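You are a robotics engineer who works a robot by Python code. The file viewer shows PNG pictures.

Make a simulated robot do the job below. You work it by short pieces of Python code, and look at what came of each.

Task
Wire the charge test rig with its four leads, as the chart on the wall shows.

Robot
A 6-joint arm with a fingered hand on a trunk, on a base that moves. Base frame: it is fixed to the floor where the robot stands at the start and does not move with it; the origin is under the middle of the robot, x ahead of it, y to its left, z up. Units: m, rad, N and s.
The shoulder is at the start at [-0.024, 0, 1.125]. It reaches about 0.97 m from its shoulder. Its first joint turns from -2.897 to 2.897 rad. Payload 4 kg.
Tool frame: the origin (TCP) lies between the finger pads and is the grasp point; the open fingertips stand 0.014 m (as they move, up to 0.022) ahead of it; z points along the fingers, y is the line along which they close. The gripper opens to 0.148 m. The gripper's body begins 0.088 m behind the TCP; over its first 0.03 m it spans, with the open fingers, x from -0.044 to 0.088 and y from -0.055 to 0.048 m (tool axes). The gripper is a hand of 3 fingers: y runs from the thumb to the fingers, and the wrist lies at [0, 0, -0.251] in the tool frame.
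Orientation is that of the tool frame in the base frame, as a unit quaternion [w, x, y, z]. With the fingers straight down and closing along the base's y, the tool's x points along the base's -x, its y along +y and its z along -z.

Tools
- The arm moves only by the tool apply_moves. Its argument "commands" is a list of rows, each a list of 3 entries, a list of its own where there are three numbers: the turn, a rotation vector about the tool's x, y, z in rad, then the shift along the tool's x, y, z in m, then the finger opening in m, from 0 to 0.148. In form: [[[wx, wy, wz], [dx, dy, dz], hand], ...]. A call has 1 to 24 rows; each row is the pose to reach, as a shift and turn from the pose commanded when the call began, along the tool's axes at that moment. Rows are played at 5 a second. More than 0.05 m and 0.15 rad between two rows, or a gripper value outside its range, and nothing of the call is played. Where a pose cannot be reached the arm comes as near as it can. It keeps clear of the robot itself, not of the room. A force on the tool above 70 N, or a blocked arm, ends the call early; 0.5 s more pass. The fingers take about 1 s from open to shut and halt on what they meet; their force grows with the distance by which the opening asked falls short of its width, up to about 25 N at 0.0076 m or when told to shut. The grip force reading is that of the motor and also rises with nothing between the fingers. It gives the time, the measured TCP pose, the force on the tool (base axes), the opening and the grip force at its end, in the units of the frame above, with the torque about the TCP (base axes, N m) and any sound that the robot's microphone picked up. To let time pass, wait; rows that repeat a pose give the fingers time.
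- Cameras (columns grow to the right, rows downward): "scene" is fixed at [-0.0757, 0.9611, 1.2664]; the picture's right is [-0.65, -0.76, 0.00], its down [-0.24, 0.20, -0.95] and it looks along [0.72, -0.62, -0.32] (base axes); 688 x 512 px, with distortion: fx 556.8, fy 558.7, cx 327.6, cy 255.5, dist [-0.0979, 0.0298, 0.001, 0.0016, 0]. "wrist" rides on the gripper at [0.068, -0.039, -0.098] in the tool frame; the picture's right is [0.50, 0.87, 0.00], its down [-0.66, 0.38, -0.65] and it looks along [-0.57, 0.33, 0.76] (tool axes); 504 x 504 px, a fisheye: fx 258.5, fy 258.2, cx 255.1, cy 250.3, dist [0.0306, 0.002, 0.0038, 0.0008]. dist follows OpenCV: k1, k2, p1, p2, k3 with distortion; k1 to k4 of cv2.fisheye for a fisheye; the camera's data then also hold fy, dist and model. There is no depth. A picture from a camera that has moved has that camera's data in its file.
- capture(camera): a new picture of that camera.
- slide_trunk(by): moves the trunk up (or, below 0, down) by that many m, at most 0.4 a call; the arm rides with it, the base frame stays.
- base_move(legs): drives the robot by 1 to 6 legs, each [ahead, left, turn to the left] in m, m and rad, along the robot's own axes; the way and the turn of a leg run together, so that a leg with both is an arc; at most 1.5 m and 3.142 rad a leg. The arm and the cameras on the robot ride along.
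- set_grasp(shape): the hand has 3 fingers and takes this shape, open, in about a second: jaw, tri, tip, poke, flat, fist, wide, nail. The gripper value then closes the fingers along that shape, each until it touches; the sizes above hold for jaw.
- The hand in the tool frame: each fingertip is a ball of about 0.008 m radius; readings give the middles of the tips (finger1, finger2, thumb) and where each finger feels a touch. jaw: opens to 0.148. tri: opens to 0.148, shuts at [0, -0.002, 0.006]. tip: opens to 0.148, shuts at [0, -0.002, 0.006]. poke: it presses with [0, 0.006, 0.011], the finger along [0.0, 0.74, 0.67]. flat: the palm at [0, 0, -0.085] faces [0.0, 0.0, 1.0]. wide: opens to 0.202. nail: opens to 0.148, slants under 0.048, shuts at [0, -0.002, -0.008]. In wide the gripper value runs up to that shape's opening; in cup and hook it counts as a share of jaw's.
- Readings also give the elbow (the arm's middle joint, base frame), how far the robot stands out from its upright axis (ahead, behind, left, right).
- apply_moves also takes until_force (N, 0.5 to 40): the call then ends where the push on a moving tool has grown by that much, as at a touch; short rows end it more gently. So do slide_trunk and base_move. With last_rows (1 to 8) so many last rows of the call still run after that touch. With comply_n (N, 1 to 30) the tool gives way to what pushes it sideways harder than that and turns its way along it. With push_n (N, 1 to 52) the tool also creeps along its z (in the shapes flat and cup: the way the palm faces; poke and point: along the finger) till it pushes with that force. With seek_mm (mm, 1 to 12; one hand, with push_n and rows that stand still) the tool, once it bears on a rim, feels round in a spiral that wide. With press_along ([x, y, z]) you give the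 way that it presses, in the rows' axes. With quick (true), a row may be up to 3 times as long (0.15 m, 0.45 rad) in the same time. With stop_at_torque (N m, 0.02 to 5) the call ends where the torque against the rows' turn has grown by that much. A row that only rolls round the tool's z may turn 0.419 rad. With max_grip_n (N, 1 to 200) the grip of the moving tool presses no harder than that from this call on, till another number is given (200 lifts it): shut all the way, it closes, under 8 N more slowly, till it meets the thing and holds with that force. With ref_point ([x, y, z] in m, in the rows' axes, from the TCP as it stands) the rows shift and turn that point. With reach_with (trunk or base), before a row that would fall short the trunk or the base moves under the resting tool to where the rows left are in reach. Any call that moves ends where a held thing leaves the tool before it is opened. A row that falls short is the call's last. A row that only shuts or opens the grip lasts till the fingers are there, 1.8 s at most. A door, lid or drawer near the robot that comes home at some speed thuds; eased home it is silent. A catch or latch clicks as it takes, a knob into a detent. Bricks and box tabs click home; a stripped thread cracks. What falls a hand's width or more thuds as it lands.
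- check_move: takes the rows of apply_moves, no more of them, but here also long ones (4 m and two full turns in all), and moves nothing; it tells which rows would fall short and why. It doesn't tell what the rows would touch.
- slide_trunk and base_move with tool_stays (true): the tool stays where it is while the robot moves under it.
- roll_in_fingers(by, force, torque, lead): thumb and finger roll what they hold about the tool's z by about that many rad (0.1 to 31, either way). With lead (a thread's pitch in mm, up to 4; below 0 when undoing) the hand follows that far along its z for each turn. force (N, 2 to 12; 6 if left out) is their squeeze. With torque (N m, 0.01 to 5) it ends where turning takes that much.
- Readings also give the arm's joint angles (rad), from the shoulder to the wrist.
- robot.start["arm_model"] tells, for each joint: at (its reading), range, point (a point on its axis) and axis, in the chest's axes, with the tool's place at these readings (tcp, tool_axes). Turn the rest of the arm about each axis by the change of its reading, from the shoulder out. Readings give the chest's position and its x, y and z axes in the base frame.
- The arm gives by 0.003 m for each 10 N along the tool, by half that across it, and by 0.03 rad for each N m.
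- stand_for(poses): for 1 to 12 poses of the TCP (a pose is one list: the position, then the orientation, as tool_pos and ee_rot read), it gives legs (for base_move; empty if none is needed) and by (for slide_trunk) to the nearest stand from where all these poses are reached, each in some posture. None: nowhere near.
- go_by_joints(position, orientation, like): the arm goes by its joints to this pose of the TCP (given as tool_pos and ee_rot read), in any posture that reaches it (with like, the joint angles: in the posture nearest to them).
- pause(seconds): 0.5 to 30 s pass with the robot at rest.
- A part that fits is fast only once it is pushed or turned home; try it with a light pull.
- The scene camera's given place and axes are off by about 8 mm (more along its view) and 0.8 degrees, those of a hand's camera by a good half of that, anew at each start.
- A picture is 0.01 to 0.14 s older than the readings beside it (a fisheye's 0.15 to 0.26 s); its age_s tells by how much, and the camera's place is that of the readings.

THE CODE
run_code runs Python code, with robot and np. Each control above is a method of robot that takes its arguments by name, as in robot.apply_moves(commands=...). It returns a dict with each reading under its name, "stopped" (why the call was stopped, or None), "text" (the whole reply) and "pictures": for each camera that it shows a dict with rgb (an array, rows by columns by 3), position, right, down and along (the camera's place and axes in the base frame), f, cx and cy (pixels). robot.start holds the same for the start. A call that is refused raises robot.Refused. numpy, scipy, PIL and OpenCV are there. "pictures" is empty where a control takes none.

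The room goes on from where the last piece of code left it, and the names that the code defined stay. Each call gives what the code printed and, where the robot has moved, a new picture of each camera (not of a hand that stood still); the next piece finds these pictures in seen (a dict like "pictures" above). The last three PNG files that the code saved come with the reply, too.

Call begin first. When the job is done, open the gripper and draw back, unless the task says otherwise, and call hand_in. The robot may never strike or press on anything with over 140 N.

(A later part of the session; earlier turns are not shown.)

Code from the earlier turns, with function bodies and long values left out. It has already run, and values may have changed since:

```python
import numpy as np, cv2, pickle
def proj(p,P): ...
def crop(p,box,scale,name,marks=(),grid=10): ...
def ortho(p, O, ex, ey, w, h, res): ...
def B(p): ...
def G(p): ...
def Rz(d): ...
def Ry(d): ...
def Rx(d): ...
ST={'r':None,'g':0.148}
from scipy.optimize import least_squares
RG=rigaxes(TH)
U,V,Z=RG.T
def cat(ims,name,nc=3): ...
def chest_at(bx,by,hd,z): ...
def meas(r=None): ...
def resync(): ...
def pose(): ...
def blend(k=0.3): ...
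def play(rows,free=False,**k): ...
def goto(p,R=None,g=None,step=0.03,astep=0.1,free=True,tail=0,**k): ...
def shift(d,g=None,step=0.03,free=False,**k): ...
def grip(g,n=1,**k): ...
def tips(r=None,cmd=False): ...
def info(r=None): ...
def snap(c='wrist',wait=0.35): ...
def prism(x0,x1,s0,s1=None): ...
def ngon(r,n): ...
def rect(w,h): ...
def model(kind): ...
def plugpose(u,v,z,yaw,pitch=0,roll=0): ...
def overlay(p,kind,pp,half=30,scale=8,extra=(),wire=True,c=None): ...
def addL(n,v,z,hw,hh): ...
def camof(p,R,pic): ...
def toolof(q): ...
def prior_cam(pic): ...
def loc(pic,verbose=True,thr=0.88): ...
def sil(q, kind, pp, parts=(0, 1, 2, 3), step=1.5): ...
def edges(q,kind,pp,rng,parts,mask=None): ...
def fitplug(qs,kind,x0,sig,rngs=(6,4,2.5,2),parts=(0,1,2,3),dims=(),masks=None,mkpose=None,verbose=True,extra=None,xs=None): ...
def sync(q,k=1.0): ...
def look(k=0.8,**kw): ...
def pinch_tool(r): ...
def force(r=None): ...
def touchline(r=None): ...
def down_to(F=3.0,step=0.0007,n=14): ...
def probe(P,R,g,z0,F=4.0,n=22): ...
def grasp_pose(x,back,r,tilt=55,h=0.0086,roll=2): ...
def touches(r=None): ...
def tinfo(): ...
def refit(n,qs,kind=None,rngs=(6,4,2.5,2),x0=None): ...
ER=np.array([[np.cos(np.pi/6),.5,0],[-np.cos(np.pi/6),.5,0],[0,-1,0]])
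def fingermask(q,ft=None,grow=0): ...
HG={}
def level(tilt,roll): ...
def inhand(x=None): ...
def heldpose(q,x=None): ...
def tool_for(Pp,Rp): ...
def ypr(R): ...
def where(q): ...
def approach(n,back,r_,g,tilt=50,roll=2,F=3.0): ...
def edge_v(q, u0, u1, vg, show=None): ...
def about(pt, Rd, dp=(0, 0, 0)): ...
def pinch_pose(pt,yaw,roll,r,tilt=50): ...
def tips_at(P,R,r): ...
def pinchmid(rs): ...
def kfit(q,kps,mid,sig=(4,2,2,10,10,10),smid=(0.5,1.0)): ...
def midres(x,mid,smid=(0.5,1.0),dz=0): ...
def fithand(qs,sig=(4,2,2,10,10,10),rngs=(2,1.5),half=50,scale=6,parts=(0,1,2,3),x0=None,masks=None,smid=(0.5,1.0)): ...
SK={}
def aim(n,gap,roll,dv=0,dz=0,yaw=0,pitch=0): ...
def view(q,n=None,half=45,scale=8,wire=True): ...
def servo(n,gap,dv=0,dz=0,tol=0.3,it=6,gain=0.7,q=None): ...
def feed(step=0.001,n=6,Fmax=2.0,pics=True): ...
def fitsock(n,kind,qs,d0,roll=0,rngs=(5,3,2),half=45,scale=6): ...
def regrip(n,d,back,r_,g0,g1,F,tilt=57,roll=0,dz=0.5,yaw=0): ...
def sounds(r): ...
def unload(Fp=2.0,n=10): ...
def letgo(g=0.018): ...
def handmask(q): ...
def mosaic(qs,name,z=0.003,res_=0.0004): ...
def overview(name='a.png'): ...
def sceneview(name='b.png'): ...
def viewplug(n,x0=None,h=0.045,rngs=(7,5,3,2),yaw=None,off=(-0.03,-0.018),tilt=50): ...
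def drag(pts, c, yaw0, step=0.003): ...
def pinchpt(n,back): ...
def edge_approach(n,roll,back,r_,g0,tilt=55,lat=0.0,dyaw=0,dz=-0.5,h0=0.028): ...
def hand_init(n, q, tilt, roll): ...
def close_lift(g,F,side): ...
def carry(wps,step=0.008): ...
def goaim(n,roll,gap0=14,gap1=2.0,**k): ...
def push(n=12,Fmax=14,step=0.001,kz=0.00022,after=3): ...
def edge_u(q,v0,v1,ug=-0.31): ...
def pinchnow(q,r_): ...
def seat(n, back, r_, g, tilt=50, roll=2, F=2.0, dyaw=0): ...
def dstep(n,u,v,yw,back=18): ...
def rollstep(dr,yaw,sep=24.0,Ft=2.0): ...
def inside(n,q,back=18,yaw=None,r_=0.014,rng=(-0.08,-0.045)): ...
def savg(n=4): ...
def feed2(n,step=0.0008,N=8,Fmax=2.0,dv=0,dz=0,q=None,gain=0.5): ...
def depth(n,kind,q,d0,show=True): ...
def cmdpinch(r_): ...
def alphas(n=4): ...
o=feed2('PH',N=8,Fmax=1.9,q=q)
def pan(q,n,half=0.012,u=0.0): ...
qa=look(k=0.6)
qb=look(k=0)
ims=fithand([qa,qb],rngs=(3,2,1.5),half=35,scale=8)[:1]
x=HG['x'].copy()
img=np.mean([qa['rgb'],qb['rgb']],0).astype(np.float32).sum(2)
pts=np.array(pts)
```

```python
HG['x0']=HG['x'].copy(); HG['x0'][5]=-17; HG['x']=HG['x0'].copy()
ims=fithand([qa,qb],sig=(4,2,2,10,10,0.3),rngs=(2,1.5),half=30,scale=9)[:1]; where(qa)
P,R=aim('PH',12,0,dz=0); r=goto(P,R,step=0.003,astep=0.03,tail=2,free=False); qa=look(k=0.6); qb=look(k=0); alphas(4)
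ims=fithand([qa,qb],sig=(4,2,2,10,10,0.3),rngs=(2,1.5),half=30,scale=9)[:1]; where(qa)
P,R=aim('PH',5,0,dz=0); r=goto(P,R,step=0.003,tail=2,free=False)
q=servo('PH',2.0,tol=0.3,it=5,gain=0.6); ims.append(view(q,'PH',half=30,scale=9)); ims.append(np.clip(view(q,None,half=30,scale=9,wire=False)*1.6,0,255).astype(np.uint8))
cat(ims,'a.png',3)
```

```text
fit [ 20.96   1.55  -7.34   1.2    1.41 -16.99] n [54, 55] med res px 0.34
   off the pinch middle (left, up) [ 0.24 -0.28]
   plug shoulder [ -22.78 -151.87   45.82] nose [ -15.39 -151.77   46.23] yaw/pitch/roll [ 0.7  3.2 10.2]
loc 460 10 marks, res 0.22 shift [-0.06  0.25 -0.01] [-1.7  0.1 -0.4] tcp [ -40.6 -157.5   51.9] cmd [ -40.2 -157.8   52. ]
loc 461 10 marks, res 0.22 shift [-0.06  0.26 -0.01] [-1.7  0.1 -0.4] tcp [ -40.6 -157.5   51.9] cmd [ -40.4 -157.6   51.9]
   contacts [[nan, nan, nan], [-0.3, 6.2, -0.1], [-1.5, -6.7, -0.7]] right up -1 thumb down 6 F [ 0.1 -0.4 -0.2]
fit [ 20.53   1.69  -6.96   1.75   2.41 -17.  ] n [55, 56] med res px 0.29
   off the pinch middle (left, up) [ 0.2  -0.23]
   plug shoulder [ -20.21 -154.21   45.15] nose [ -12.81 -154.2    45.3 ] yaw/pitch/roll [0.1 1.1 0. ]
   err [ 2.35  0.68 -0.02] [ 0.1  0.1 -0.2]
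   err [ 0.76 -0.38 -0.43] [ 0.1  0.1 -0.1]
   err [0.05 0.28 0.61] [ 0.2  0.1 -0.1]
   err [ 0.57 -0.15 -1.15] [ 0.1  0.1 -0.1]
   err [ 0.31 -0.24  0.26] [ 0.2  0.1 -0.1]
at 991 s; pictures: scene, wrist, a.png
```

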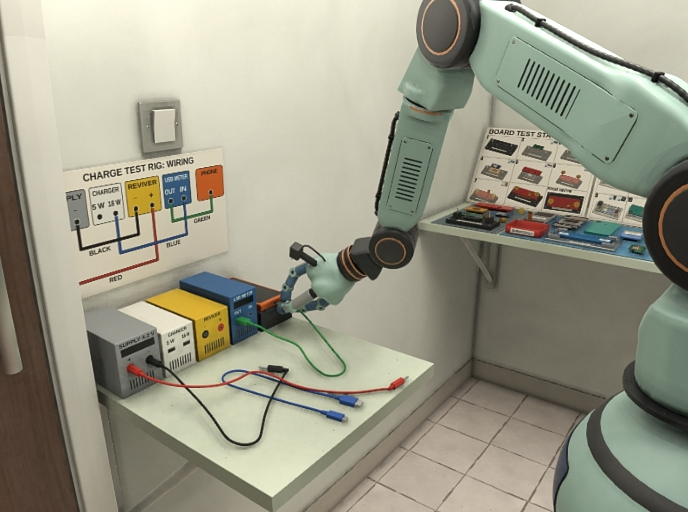

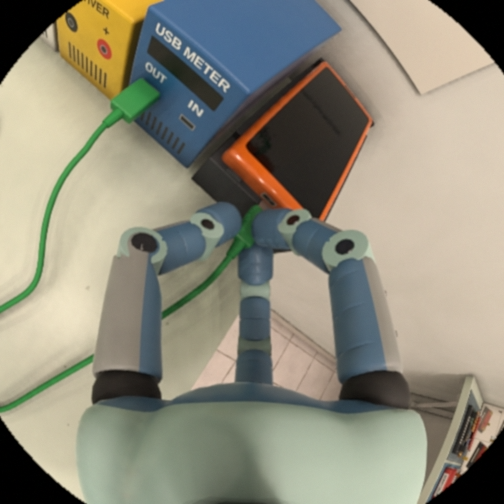

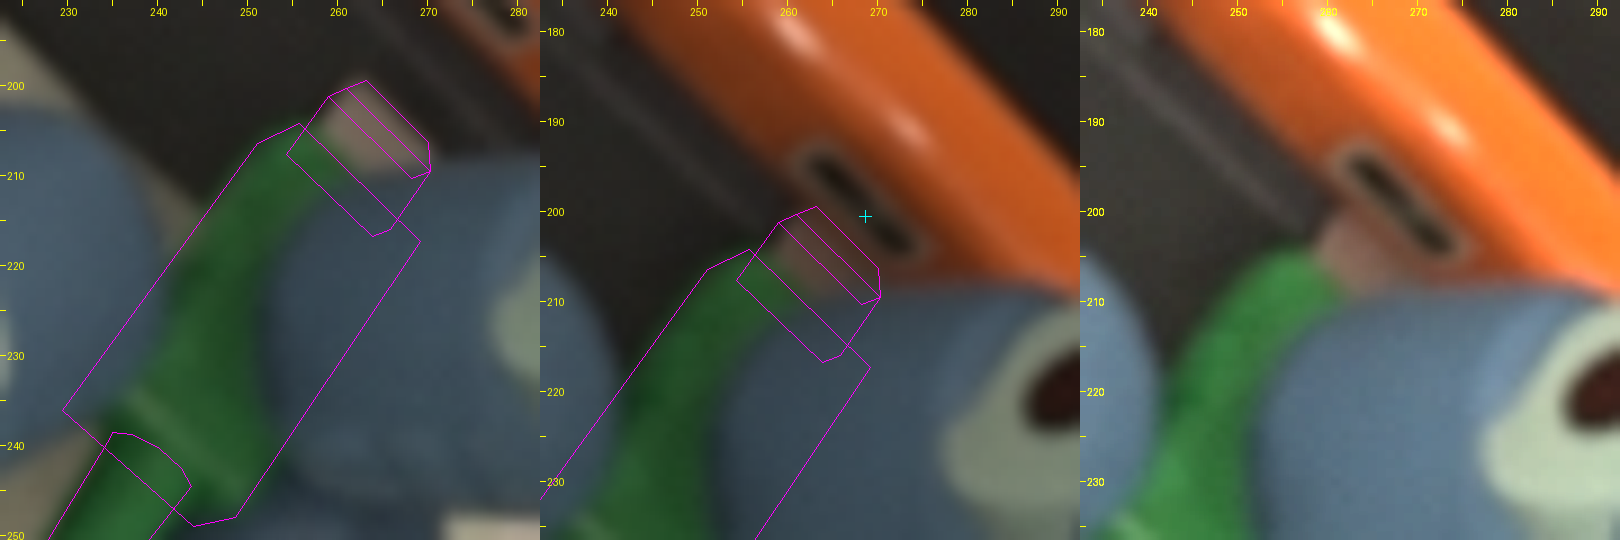

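```python
o=feed2('PH',N=7,Fmax=1.9,q=q,dv=0.2); q=o[-1]
def strip(qs,n,kind='C',d0=7):
    ims=[]
    for qq in qs:
        c=proj(qq,B(SK[n])); im=crop(qq,(int(c[0])-24,int(c[1])-14,int(c[0])+16,int(c[1])+26),10,None,marks=[c],grid=0); ims.append(np.clip(np.array(im)*1.7,0,255).astype(np.uint8))
        s=SK[n]*1000; x=fitplug([qq],kind,[-d0,s[1],s[2],0,0,0],[3,2,.3,5,5,8],rngs=(3,2,1.5),parts=(0,3)); d0=-x[0]-0.3
    return ims
cat(strip(o[-4:],'PH'),'a.png',4); alphas(3)
```

```text
nose-socket [-1.2 -0.1 -0. ] F [-0.1 -0.2 -0. ] ff 3.1 r [ 8.4 12.  14.8] [0, 1, 1] []
nose-socket [-0.4  0.6 -0.1] F [-0.5  0.2  0.2] ff 3.0 r [ 8.4 12.  14.8] [0, 1, 1] []
nose-socket [ 0.2 -0.1 -0.2] F [-0.7  0.1 -0.2] ff 2.7 r [ 9.9 12.3 14.8] [0, 1, 1] []
nose-socket [ 0.2 -0.1 -0.1] F [-0.8  0.3  0.1] ff 3.2 r [ 9.9 12.3 14.8] [0, 1, 1] []
nose-socket [ 0.9 -0.3 -0.8] F [-1.4  0.6  0.3] ff 2.9 r [ 9.9 12.3 14.8] [0, 1, 1] []
nose-socket [2.7 0.2 0.3] F [-1.  -0.1 -0.3] ff 2.4 r [ 8.5 11.8 14.2] [0, 1, 1] []
nose-socket [3.  0.7 0.5] F [-1.4 -0.3 -0. ] ff 3.3 r [ 8.8 11.8 14.2] [1, 1, 1] []
fit [  -7.37 -154.32   44.82   -0.42   -0.85    5.07] n [42] med res px 0.29
fit [  -7.4  -154.42   44.82   -0.84   -1.09    0.49] n [42] med res px 0.24
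fit [  -7.54 -153.78   44.81   -2.18    0.57    2.35] n [38] med res px 0.30
fit [  -7.26 -153.42   44.8     0.38    0.     -0.47] n [35] med res px 0.26
   contacts [[3.3, 0.0, -7.3], [0.8, 7.5, 0.5], [-1.6, -5.0, -0.3]] right up 4 thumb down 4 F [-1.5  0.1 -0. ]
at 1000 s; pictures: scene, wrist, a.png
```

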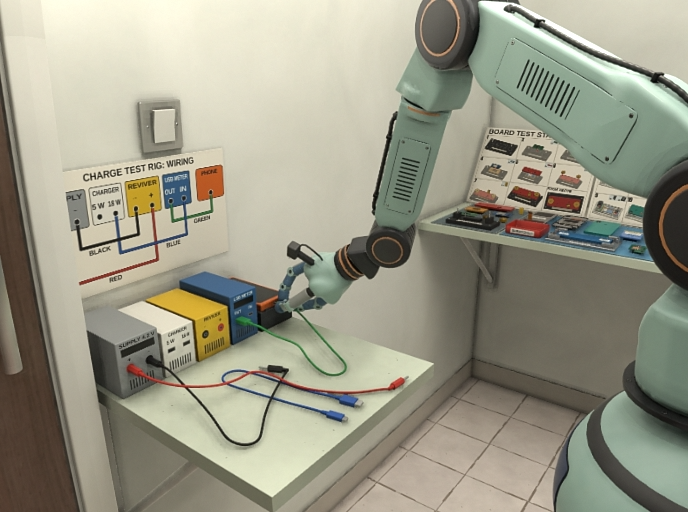

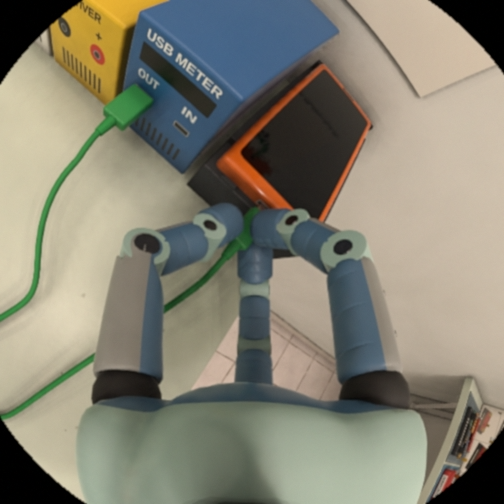

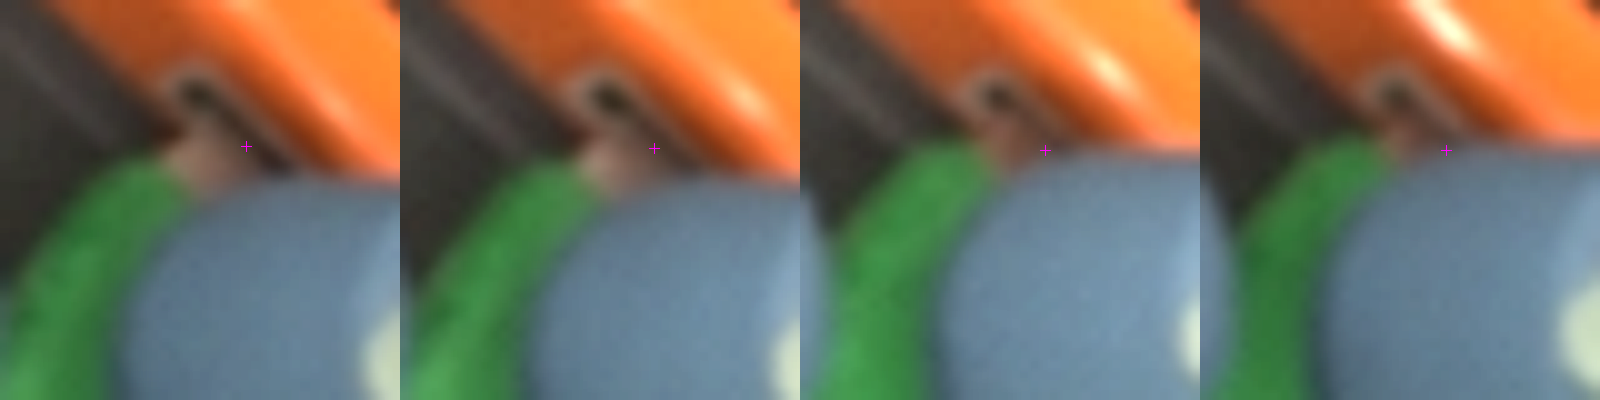

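```python
q=look(k=0,verbose=False); ims=[]
for d0 in (7,5.5,4.2):
    x=fitplug([q],'C',[-d0,-154.2,44.8,0,0,0],[3,.5,.3,5,5,4],rngs=(2,1.5),parts=(0,3)); ims.append(np.clip(overlay(q,'C',plugpose(*x),half=38,scale=7,c=np.array([246,230.]))*1.5,0,255).astype(np.uint8))
ims.append(np.clip(overlay(o[0],'C',heldpose(o[0]),half=38,scale=7,c=np.array([246,230.]))*1.5,0,255).astype(np.uint8))
ims.append(np.clip(overlay(q,'C',heldpose(q),half=38,scale=7,c=np.array([246,230.]))*1.5,0,255).astype(np.uint8))
cat(ims,'a.png',3)
```

```text
fit [  -5.91 -153.82   44.76   -0.55   -0.17    0.67] n [35] med res px 0.34
fit [  -5.41 -153.89   44.77   -0.45   -0.52    1.08] n [36] med res px 0.43
fit [  -5.05 -153.96   44.77   -1.03   -0.06    0.61] n [38] med res px 0.30
at 1000 s; pictures: a.png
```

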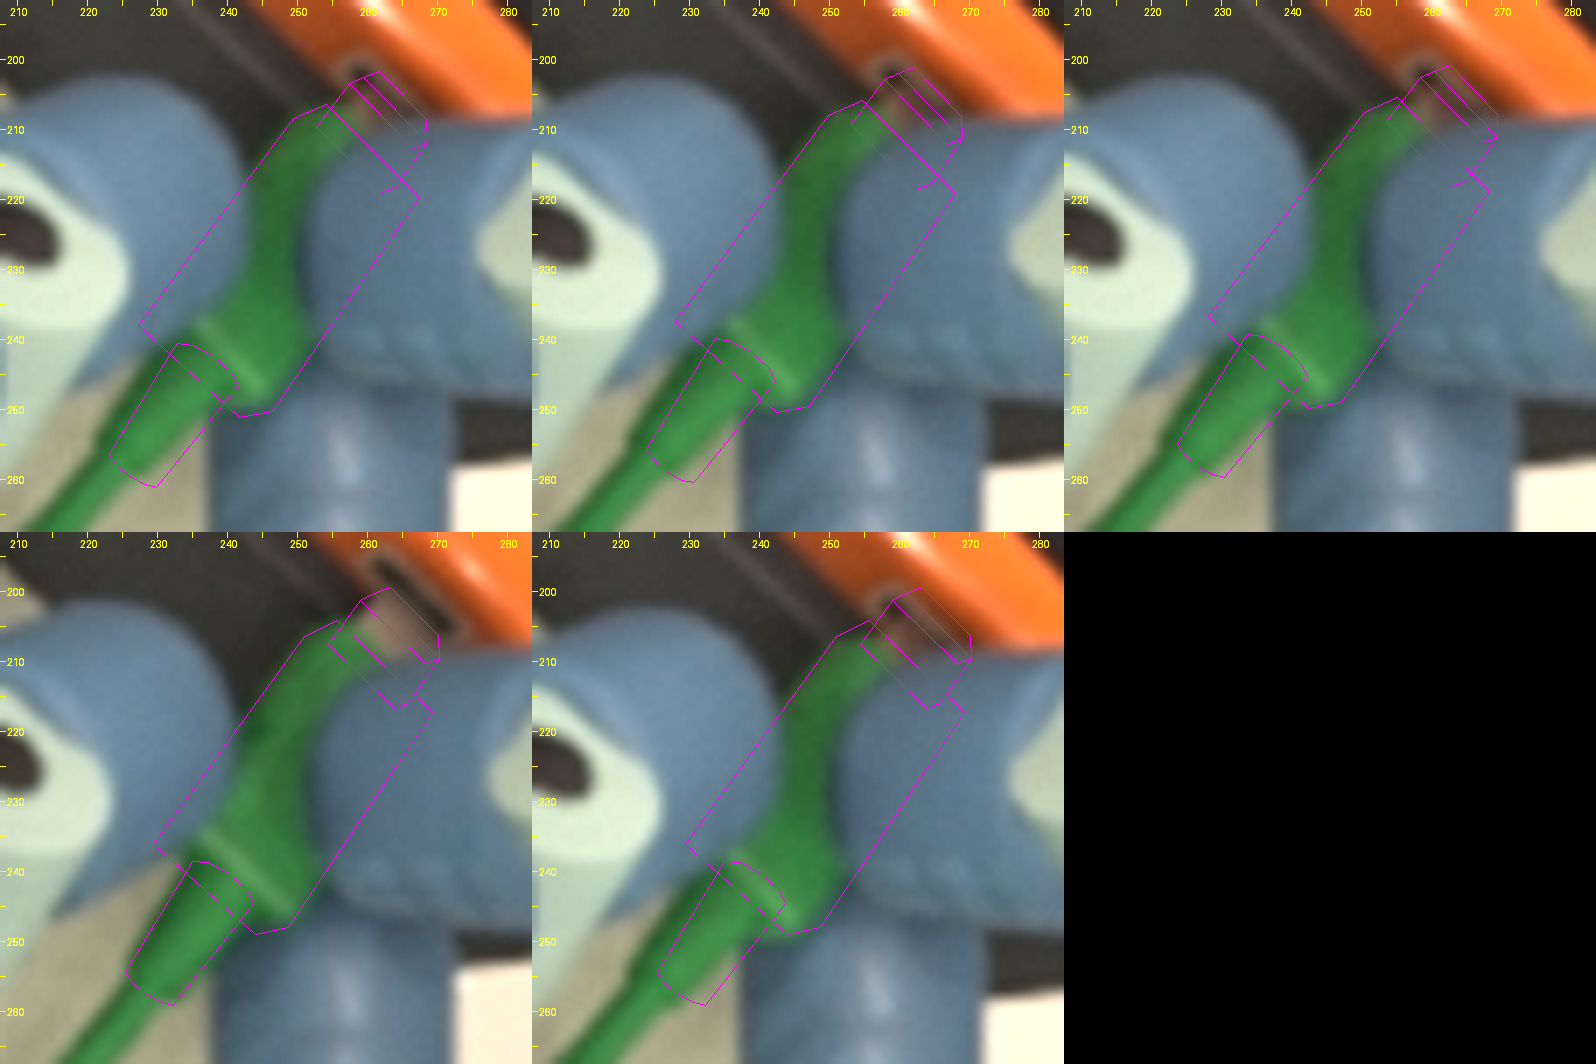

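```python
def rollin(n,dr,back=26):
    c=SK[n].copy(); c[0]=-back/1000
    q=look(k=0,verbose=False); off=G(pose()[0])-G(toolof(q)[0])   # commanded less true
    P,R=about(c+off,Rx(dr)); r=goto(P,R,step=0.002,astep=0.02,tail=3,free=False); info(); tinfo()
    return look(k=0,verbose=False)
def big(q,n=None,kind='C',x=None,half=38,scale=7,gain=1.5):
    im=overlay(q,kind,plugpose(*x) if x is not None else heldpose(q),half=half,scale=scale,c=np.array([246,228.]),wire=x is not None,extra=[B(SK[n])] if n else [])
    return np.clip(im*gain,0,255).astype(np.uint8)
def dfit(n,kind,q,d0):
    s=SK[n]*1000; return fitplug([q],kind,[-d0,s[1]+0.2,s[2],0,0,0],[3,.5,.3,5,5,6],rngs=(3,2,1.5),parts=(0,3))
q=rollin('PH',-4.5); q=rollin('PH',-4.5); x=dfit('PH','C',q,5.8); ims=[big(q,'PH',x=x),big(q)]
r=grip(0.005,3,max_grip_n=5); alphas(3); tinfo(); q=look(k=0,verbose=False); x=dfit('PH','C',q,5.8); ims+=[big(q,'PH',x=x),big(q)]
cat(ims,'a.png',2)
```

```text
cmd [ -24.8 -156.4   52.1] meas [ -24.4 -157.3   52.5] F [-1.3 -0.6  0. ] w 0.0123 ff 2.5 r [ 8.2 11.8 14.2] z [3.2 4.7 6.2]
    touch: [-, [-0.0063, 0.0002, 0.0051], [-0.0017, -0.0099, 0.0046]]
   tips [[-16.9, -158.6, 56.8], [-23.7, -166.5, 43.9], [-23.2, -143.1, 46.3]] contacts (rig axes, from tip) [None, [0.0, 7.6, 0.7], [-1.2, -4.9, 0.2]]
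cmd [ -24.8 -155.7   52.3] meas [ -24.  -157.1   52.5] F [-0.7  0.  -0.3] w 0.0123 ff 2.9 r [ 8.2 11.8 14.2] z [3.2 4.7 6.2]
    touch: [-, [-0.0067, 0.001, 0.0046], [-0.0026, -0.0103, 0.004]]
   tips [[-16.5, -158.1, 57.0], [-23.3, -167.0, 44.6], [-22.9, -143.5, 45.3]] contacts (rig axes, from tip) [None, [-0.4, 6.7, 0.3], [-2.3, -4.9, 0.2]]
fit [  -6.17 -154.12   44.8    -0.86   -0.03    1.57] n [41] med res px 0.14
   contacts [[-0.1, -1.6, -7.1], [0.9, 6.6, -0.1], [-0.9, -4.5, 0.2]] right up -1 thumb down -2 F [-0.2  0.4 -0.3]
   tips [[-16.5, -158.1, 56.9], [-24.0, -167.3, 45.5], [-22.9, -143.5, 45.2]] contacts (rig axes, from tip) [None, [0.6, 6.6, -0.1], [-0.8, -4.6, 0.2]]
fit [  -6.22 -154.16   44.81   -1.12   -0.47    1.17] n [40] med res px 0.24
at 1005 s; pictures: scene, wrist, a.png
```

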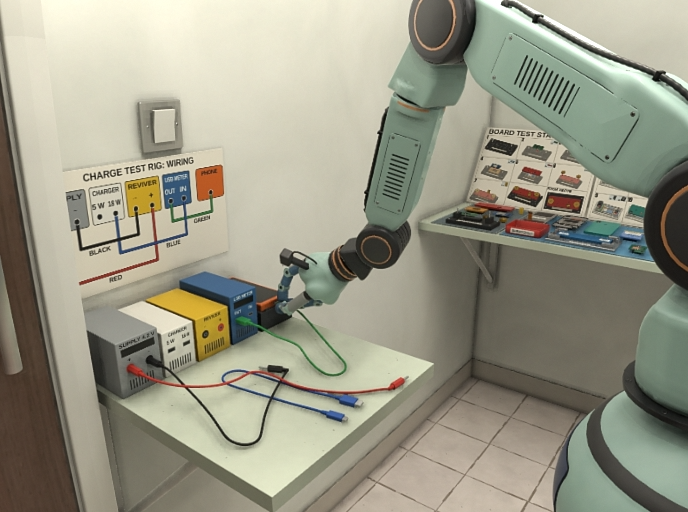

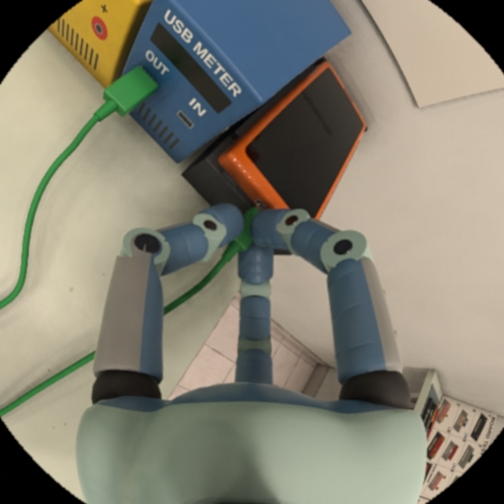

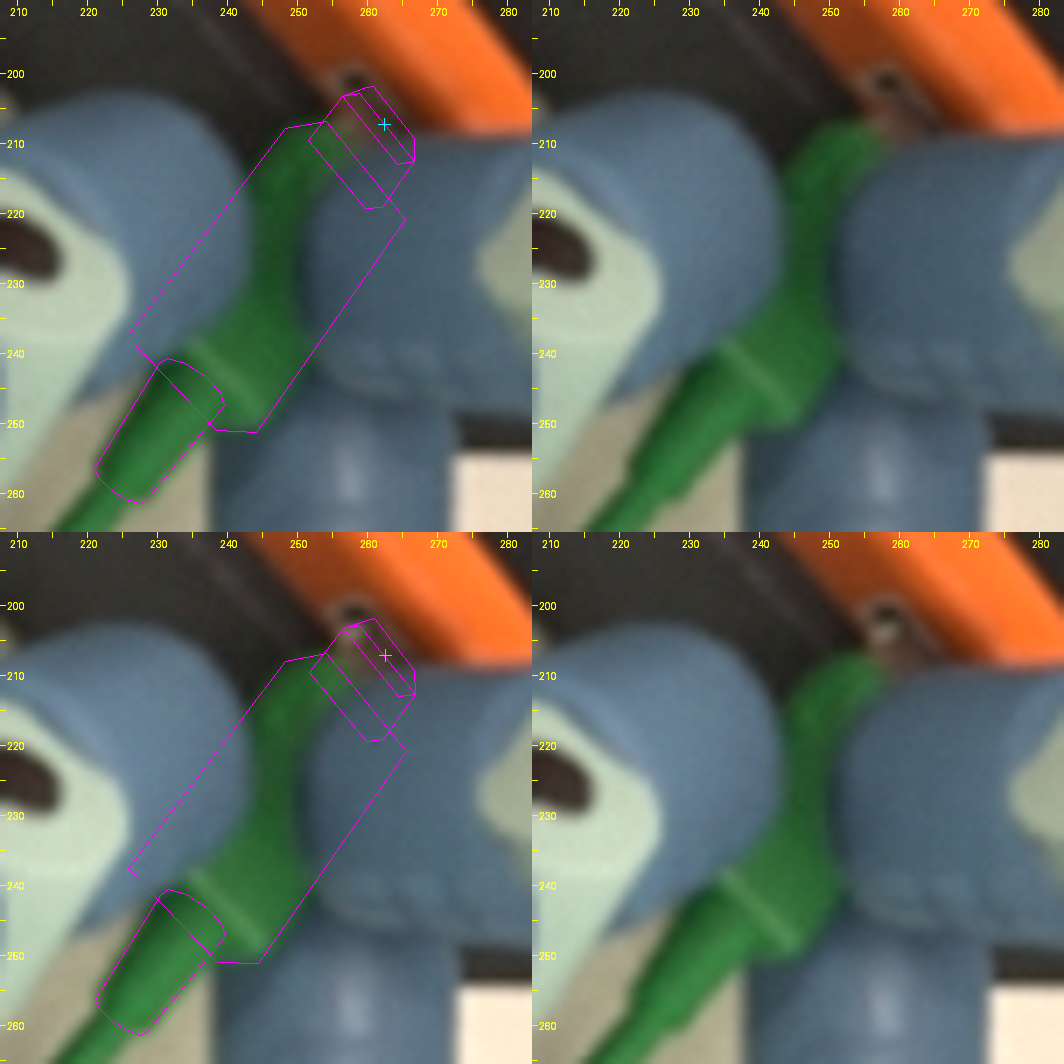

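```python
r=grip(0.004,3,max_grip_n=7); info()
o=push(6,4.8,step=0.0008,after=1); q=o[-1]; alphas(2); tinfo(); x=dfit('PH','C',q,4.5); ims=[big(q,'PH',x=x),big(q)]
cat(ims,'a.png',2)
```

```text
cmd [ -24.8 -155.7   52.3] meas [ -24.  -157.1   52.4] F [-0.9  0.3 -0.2] w 0.0128 ff 3.9 r [ 8.2 11.7 14.2] z [3.2 3.5 6.2]
    touch: [-, [-0.0061, -0.0001, 0.0051], [-0.0019, -0.0098, 0.0052]]
tcp [ -23.6 -156.4   52.7] F [-1.5  0.4  0.2] ff 2.8 r [ 8.2 11.5 14.2] [0, 1, 1] []
tcp [ -22.7 -156.6   52.2] F [-2.1  0.2  0.2] ff 5.3 r [ 7.2  9.7 12.7] [1, 1, 1] []
tcp [ -22.4 -156.8   53. ] F [-1.7 -0.1  0.9] ff 7.2 r [ 5.4  9.7 12.9] [1, 1, 1] []
tcp [ -22.4 -156.9   53. ] F [-2.3  0.2  1. ] ff 7.2 r [ 5.4 10.4 12.9] [1, 1, 1] []
tcp [ -22.1 -156.1   53.1] F [-3.4 -0.3  1.4] ff 6.3 r [ 5.9 10.6 13. ] [1, 1, 1] []
tcp [ -21.7 -155.9   53.1] F [-4.2 -0.5  2. ] ff 7.0 r [ 5.9 10.6 13. ] [1, 1, 1] []
   contacts [[4.8, -3.4, -7.4], [-0.3, 6.4, 2.3], [-1.4, -3.0, -0.4]] right up 19 thumb down 7 F [-4.8 -0.5  1.9]
   tips [[-16.6, -155.1, 56.4], [-21.4, -163.6, 45.5], [-21.1, -143.0, 46.1]] contacts (rig axes, from tip) [[4.9, -3.4, -6.8], [-0.2, 7.0, 2.2], [-1.2, -2.8, -0.4]]
fit [  -4.89 -154.02   44.78   -1.34    0.41    0.99] n [27] med res px 0.27
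at 1013 s; pictures: scene, wrist, a.png
```

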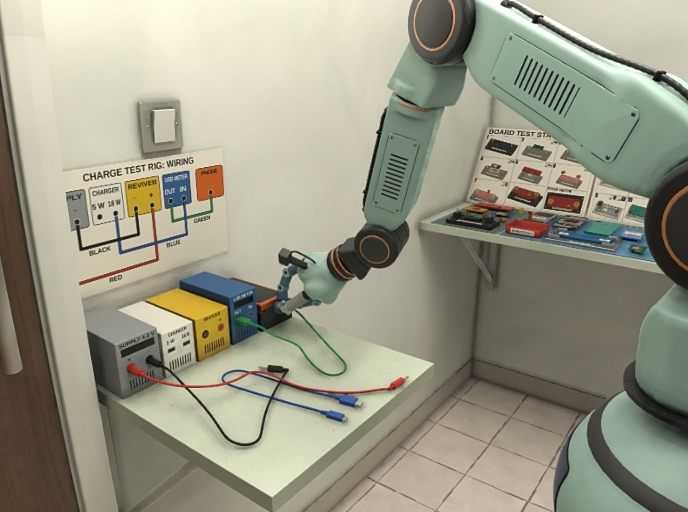

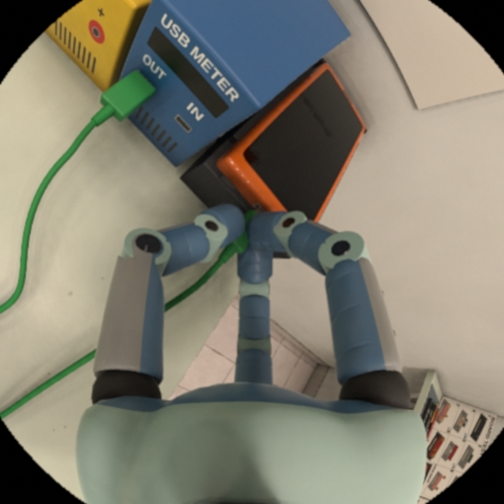

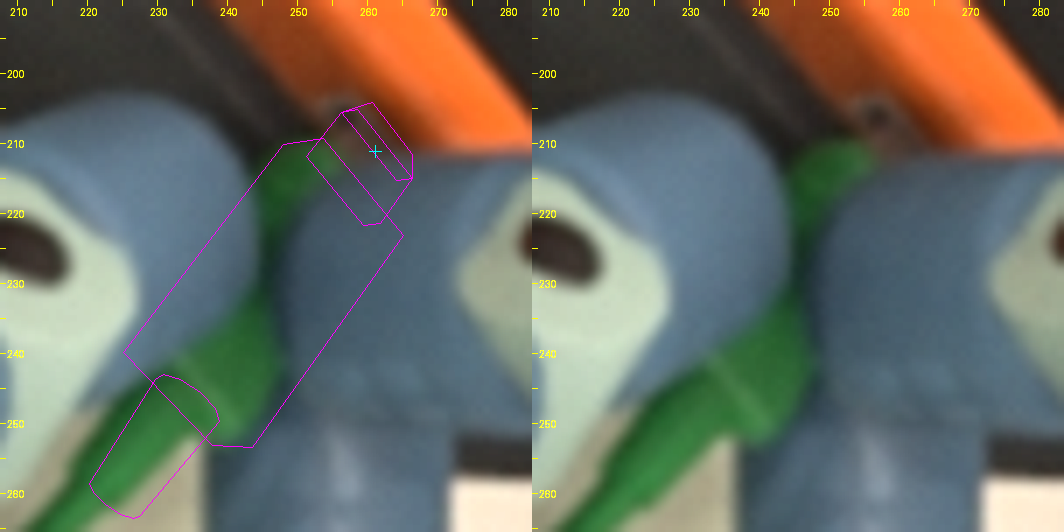

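```python
s_=savg(6); q=look(k=0)
def kp(q,s_,n,pts,spts,d0,kind='C'):
    c=SK[n]*1000
    def pose_(y): 
        R=RG@Rz(y[1])@Ry(-y[2])@Rx(y[3]); return B(SK[n]+[0,0.0002,0])-R[:,0]*y[0]/1000,R
    def f(y):
        P,R=pose_(y); return np.concatenate([(proj(q,P+R@np.array(X)/1000)-uv)/0.5 for X,uv in pts]+[(proj(s_,P+R@np.array(X)/1000)-uv)/0.4 for X,uv in spts]+[[(y[0]-d0)/3,y[1]/10,y[2]/10,y[3]/10]])
    s=least_squares(f,[d0,0,0,0]); print('gap,yaw,pitch,roll',s.x.round(1),s.fun.round(1)); P,R=pose_(s.x); return np.r_[G(P)*1000,ypr(R)]
x=kp(q,s_,'PH',[((-33.2,0,0),(221,258)),((-23.1,-5.3,2.9),(241,251)),((0,5.3,2.9),(252.5,209.5))],[],5)
ims=[big(q,'PH',x=x)]
ims.append(overlay(s_,'C',plugpose(*x),half=19,scale=14)); ims.append(overlay(s_,'C',plugpose(x[0],-154.2,44.8,0,0,0),half=19,scale=14))
cat(ims,'a.png',3)
```

```text
loc 492 5 marks, res 0.19 shift [ 0.02 -0.05  0.57] [-0.2  0.   0.8] tcp [ -21.6 -156.    53.1] cmd [ -20.  -155.7   53.1]
gap,yaw,pitch,roll [ 6.4 -7.3 -4.8 -5.1] [-0.6 -0.   0.6  0.4  0.2 -0.5  0.5 -0.7 -0.5 -0.5]
at 1013 s; pictures: a.png
```

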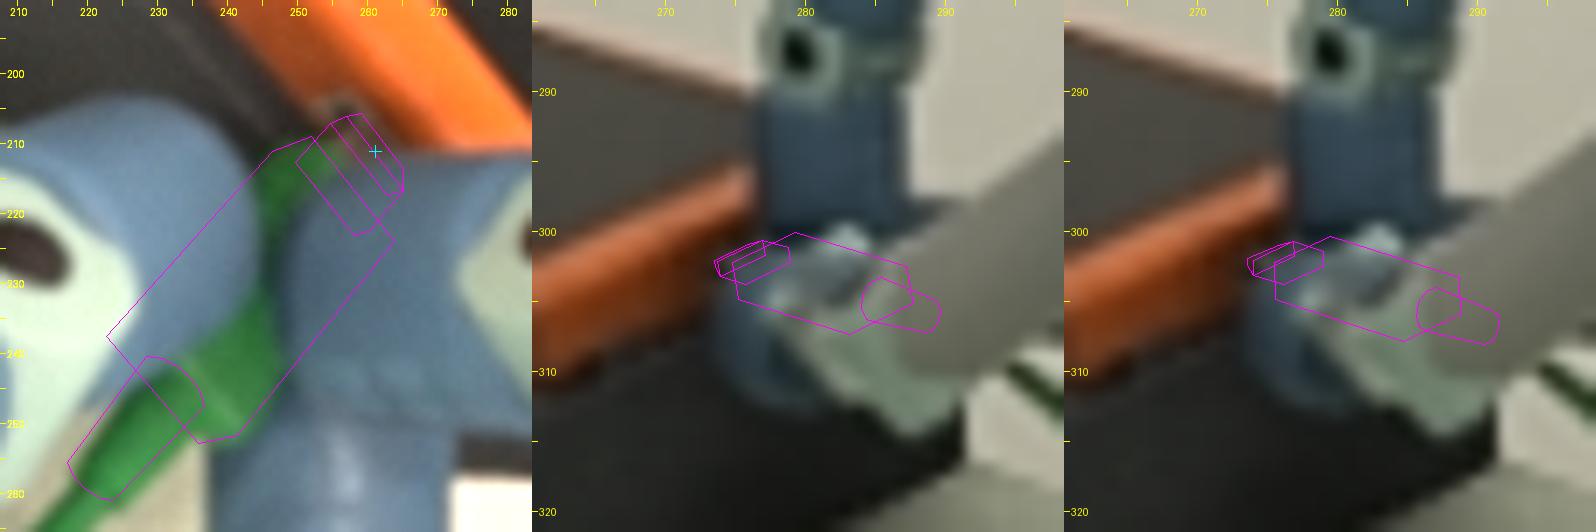

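```python
r=shift((0,-0.001,0),tail=2); r=shift((0,-0.001,0),tail=3); alphas(2); q=look(k=0); ims=[big(q,'PH',x=np.array([-5,-154.2,44.8,0,0,0]))]
o=push(3,6.0,step=0.0008,after=1,kz=0); q=o[-1]; alphas(2); tinfo(); x=dfit('PH','C',q,4.5); ims+=[big(q,'PH',x=x),big(q)]
cat(ims,'a.png',3)
```

```text
contacts [[4.3, -2.3, -8.2], [-0.1, 6.2, 1.9], [-0.3, -3.5, 0.1]] right up 17 thumb down -1 F [-4.4  0.3  2.2]
loc 493 5 marks, res 0.18 shift [-0.27  0.1  -0.95] [-1.4 -0.3  0.3] tcp [ -21.3 -157.    53. ] cmd [ -20.  -157.7   53.1]
tcp [ -21.3 -157.5   53.4] F [-3.9  0.7  1.4] ff 7.0 r [ 5.5 10.1 13.9] [1, 1, 1] []
tcp [ -20.6 -157.1   53.1] F [-6.1  0.3  2.2] ff 6.8 r [ 5.  10.1 13.9] [1, 1, 1] []
   contacts [[5.4, -2.2, -9.3], [-0.4, 4.9, 0.5], [-1.1, -3.4, 0.5]] right up 6 thumb down -8 F [-5.9  1.5  0.9]
   tips [[-16.9, -155.8, 57.3], [-20.7, -162.8, 46.0], [-20.8, -141.7, 45.5]] contacts (rig axes, from tip) [[5.3, -2.4, -9.5], [-0.4, 4.5, 0.6], [-1.2, -3.2, 0.4]]
fit [  -5.04 -153.97   44.78   -2.33    1.3     2.26] n [36] med res px 0.23
at 1018 s; pictures: scene, wrist, a.png
```

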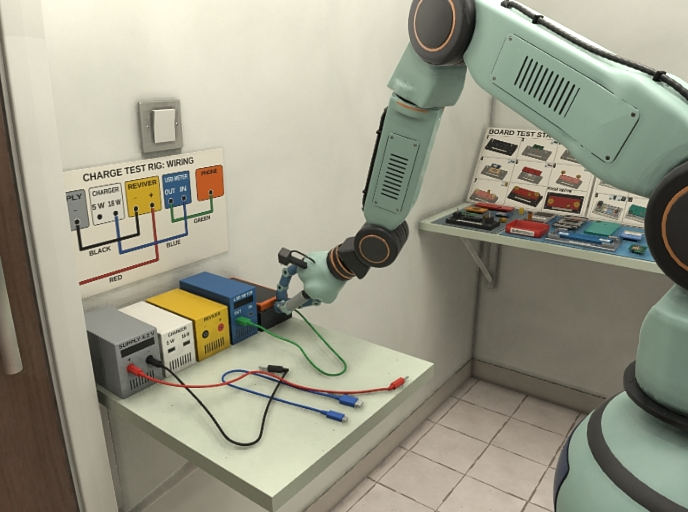

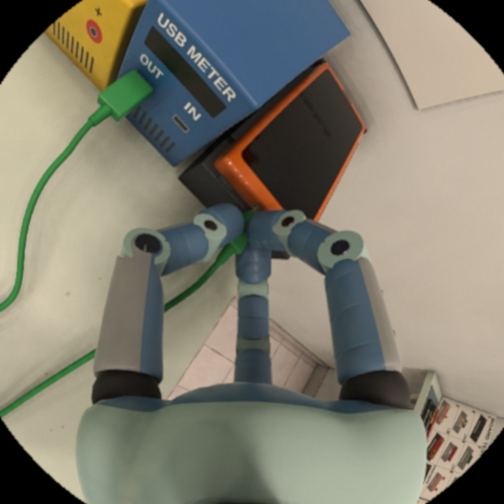

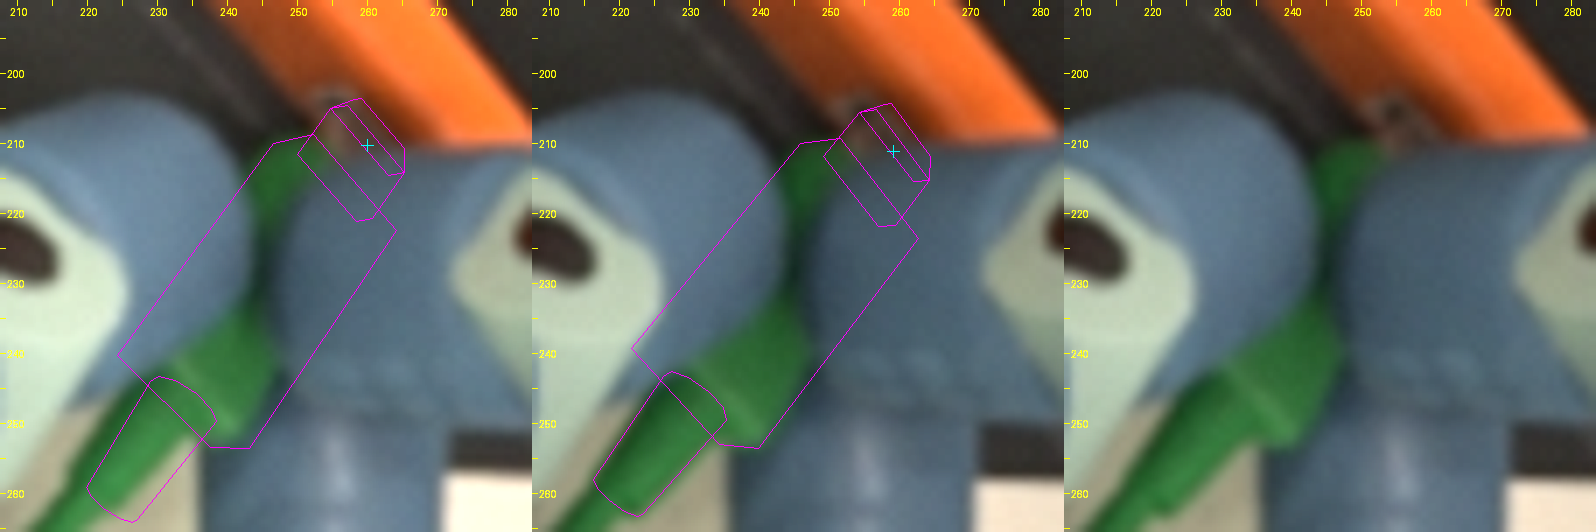

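```python
r=shift((-0.001,-0.0004,-0.0003),tail=2); r=shift((-0.001,0,0),tail=2); info()
r=grip(0.004,4,max_grip_n=1.2); info(); tinfo(); q=look(k=0); x=dfit('PH','C',q,5.2); ims=[big(q,'PH',x=x)]
for i in range(2):
    r=shift((-0.0015,0,0),step=0.0008,tail=2); info(); q=look(k=0); x=dfit('PH','C',q,-x[0]+0.5); ims+=[big(q,'PH',x=x)]
    if x[0]<-6.8: break
cat(ims,'a.png',3)
```

```text
cmd [ -20.4 -158.1   52.8] meas [ -21.9 -156.9   52. ] F [-2.5  0.5  0.6] w 0.0115 ff 7.0 r [ 6.4 10.2 13.9] z [2.9 3.8 6.4]
    touch: [[0.0011, 0.0035, 0.0114], [-0.0047, 0.0016, 0.0041], [-0.0009, -0.0115, 0.0049]]
cmd [ -20.4 -158.1   52.8] meas [ -19.5 -156.2   52.9] F [-2.1  0.5  0.4] w 0.011 ff 0.9 r [10.2 11.3 15.2] z [5.2 4.7 6. ]
    touch: [-, [-0.0074, 0.0003, 0.0053], [-0.0023, -0.0115, 0.0064]]
   tips [[-9.2, -157.8, 57.7], [-19.4, -165.0, 44.2], [-19.2, -142.0, 44.9]] contacts (rig axes, from tip) [None, [0.3, 5.9, -0.0], [0.3, -4.1, -0.7]]
loc 496 5 marks, res 0.20 shift [-1.03 -0.84 -0.65] [-1.   0.   0.8] tcp [ -20.3 -158.    52.8] cmd [ -20.4 -158.1   52.8]
fit [  -5.62 -154.11   44.81   -0.3     0.53    1.76] n [46] med res px 0.21
cmd [ -21.9 -158.1   52.8] meas [ -23.  -156.    52.3] F [ 0.4  0.3 -0.4] w 0.0117 ff 1.3 r [10.9 12.5 14.7] z [5.1 5.2 5.9]
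    touch: [-, [-0.0065, 0.0008, 0.0053], [-0.0028, -0.0107, 0.0062]]
loc 497 5 marks, res 0.20 shift [ 1.26 -0.83 -0.64] [-0.7 -0.4 -0.7] tcp [ -21.3 -157.9   52.8] cmd [ -21.9 -158.1   52.8]
fit [  -5.92 -154.19   44.82    0.06   -0.69    0.81] n [47] med res px 0.24
cmd [ -23.4 -158.1   52.8] meas [ -22.7 -156.1   51.8] F [ 0.4  0.2 -0.1] w 0.0117 ff 1.1 r [10.9 12.5 14.7] z [5.1 5.2 5.9]
    touch: [-, [-0.0065, 0.0009, 0.0053], [-0.0016, -0.0096, 0.0065]]
loc 498 5 marks, res 0.20 shift [ 0.04 -0.62  0.04] [-0.7 -0.1 -0.2] tcp [ -22.2 -158.7   52.5] cmd [ -23.4 -158.1   52.8]
fit [  -6.46 -154.17   44.81    1.62   -1.26    0.78] n [47] med res px 0.21
at 1023 s; pictures: scene, wrist, a.png
```

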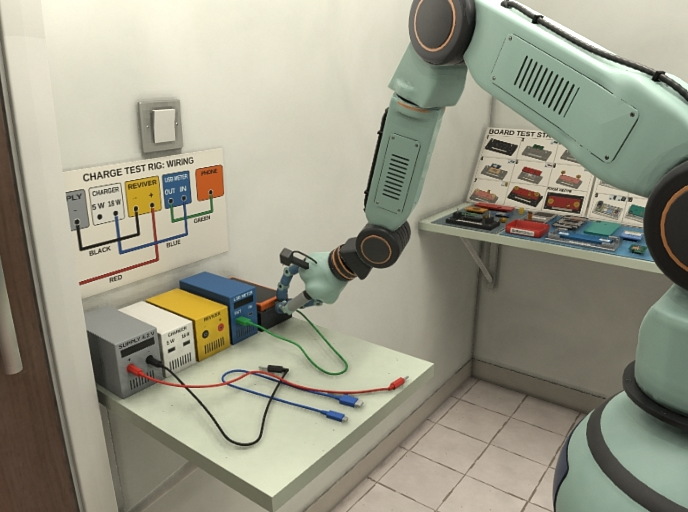

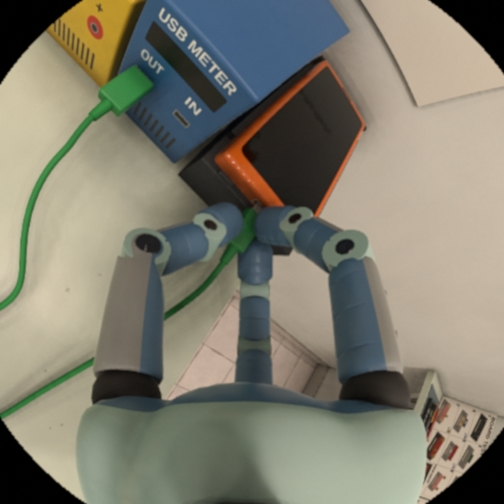

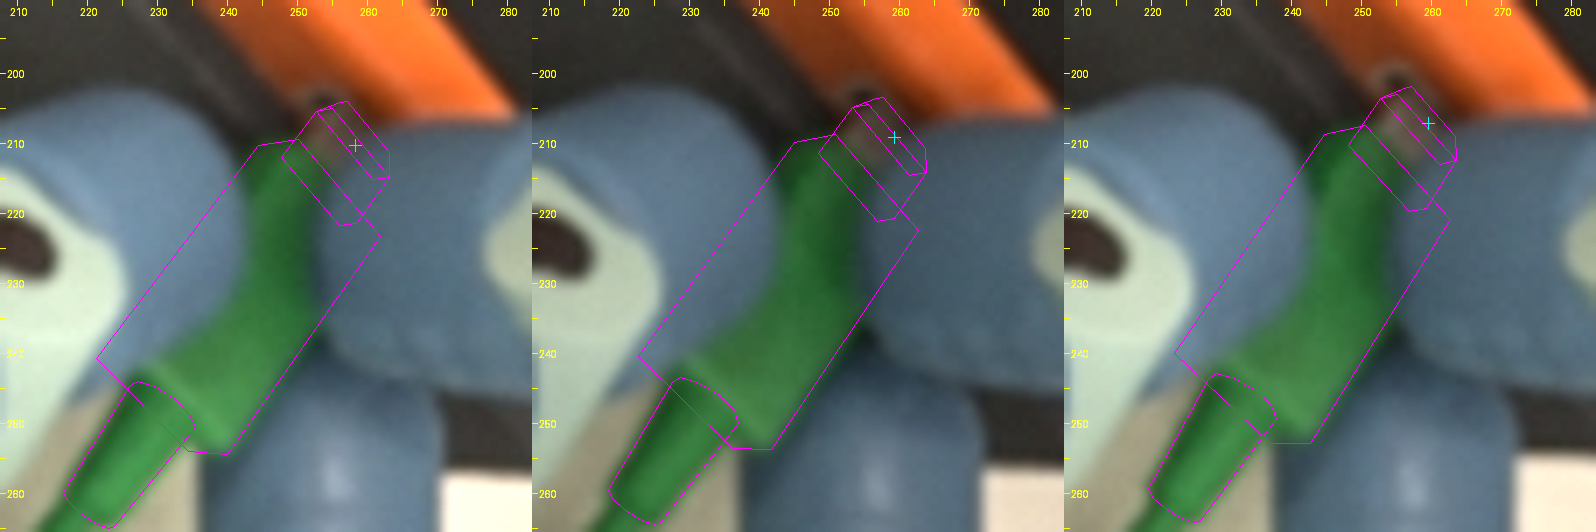

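```python
r=grip(0.004,3,max_grip_n=4)
o=push(4,2.2,step=0.0008,kz=0); x=dfit('PH','C',o[-1],5.6); ims=[big(o[-1],'PH',x=x)]
r=grip(0.001,4,max_grip_n=12); info(); tinfo(); q=look(k=0); x=dfit('PH','C',q,5.3); ims+=[big(q,'PH',x=x)]
def push2(n,kind,N,Fmax,d0,step=0.0008,drop=1.8,ky=0.0002):
    rf0=(np.array(ST['r']['fingertips'])*ER).sum(1); out=[]; f=force()
    for i in range(N):
        dy=np.clip(f[1]*ky,-0.0004,0.0004) if abs(f[1])>0.9 else 0
        r=shift((step,dy,0),tail=3); f=force(); q=look(k=0,verbose=False,thr=0.8); out.append(q); rf=(np.array(r['fingertips'])*ER).sum(1)
        print('tcp',(G(toolof(q)[0])*1000).round(1),'F',f.round(1),'ff',r['finger_force'],'r',(rf*1000).round(1),[int(t is not None) for t in touches()],sounds(r))
        if sounds(r) or -f[0]>Fmax or r['stopped'] or (rf0-rf).sum()*1000>drop*2.2: break
    x=dfit(n,kind,q,d0); return q,x
q,x=push2('PH','C',9,9.5,4.3); ims+=[big(q,'PH',x=x),big(q)]; tinfo()
cat(ims,'a.png',2)
```

```text
tcp [ -22.4 -158.7   52.5] F [0.7 0.  0. ] ff 3.2 r [ 7.8 11.5 14.7] [0, 1, 1] []
tcp [ -21.7 -158.8   52.6] F [-1.8  0.4 -0.2] ff 3.4 r [ 7.8 11.5 14.7] [0, 1, 1] []
tcp [ -20.4 -159.    53.8] F [-0.6  0.1 -0.2] ff 2.9 r [ 7.8 10.2 12. ] [0, 1, 1] []
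tcp [ -20.5 -159.    52.8] F [-0.3  0.1  0.2] ff 3.0 r [ 7.8  9.5 12. ] [1, 1, 1] []
fit [  -7.56 -154.36   44.81   -2.42    0.73   -0.25] n [27] med res px 0.35
cmd [ -20.2 -158.1   52.8] meas [ -19.8 -156.7   52.7] F [-0.1  0.1  0.8] w 0.0086 ff 8.3 r [ 6.2  7.9 11.3] z [3.2 3.9 5. ]
    touch: [[0.0016, 0.0037, 0.0114], [-0.0052, 0.0032, 0.006], [-0.001, -0.0078, 0.005]]
   tips [[-13.5, -157.2, 55.7], [-17.8, -163.9, 48.0], [-19.0, -146.0, 46.6]] contacts (rig axes, from tip) [[4.6, -1.6, -7.6], [0.9, 2.6, -2.0], [0.5, -3.6, 0.3]]
loc 503 5 marks, res 0.21 shift [-0.19 -0.7  -0.3 ] [-1.4  0.1  0.3] tcp [ -20.1 -159.    53. ] cmd [ -20.2 -158.1   52.8]
fit [  -7.44 -154.31   44.8    -1.17    1.29   -0.81] n [27] med res px 0.49
tcp [ -19.9 -158.6   53.5] F [-0.8 -0.5  1.1] ff 8.4 r [4.  9.9 8.4] [1, 1, 1] []
tcp [ -19.3 -158.9   54.2] F [-1.7 -1.1  1. ] ff 8.4 r [3.5 9.9 8.4] [1, 1, 1] []
tcp [ -18.7 -159.1   54. ] F [-2.  -0.5  2. ] ff 12.1 r [3.5 9.9 8.4] [1, 1, 1] []
tcp [ -18.7 -159.1   54.1] F [-2.  -0.3  2.7] ff 12.0 r [3.5 9.9 8.4] [1, 1, 1] []
tcp [ -18.7 -158.9   54.2] F [-1.8 -1.2  2.7] ff 11.3 r [3.5 9.9 8. ] [1, 1, 1] []
tcp [ -18.2 -158.8   54.3] F [-3.9 -0.9  3.1] ff 12.0 r [3.5 9.9 8. ] [1, 1, 1] []
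tcp [ -17.9 -159.1   54.4] F [-5.7  0.   3.1] ff 11.8 r [3.5 9.9 8.5] [1, 1, 1] []
tcp [ -17.5 -159.1   54.5] F [-7.4 -0.5  2.8] ff 11.8 r [2.5 9.9 8.5] [1, 1, 1] []
fit [  -5.26 -154.04   44.77   -0.86    1.29    0.6 ] n [17] med res px 0.40
   tips [[-14.7, -160.1, 54.5], [-17.1, -167.5, 46.7], [-17.4, -151.3, 49.3]] contacts (rig axes, from tip) [[5.1, 3.0, -6.4], [4.1, 4.3, -4.9], [2.6, -1.1, -1.7]]
at 1036 s; pictures: scene, wrist, a.png
```

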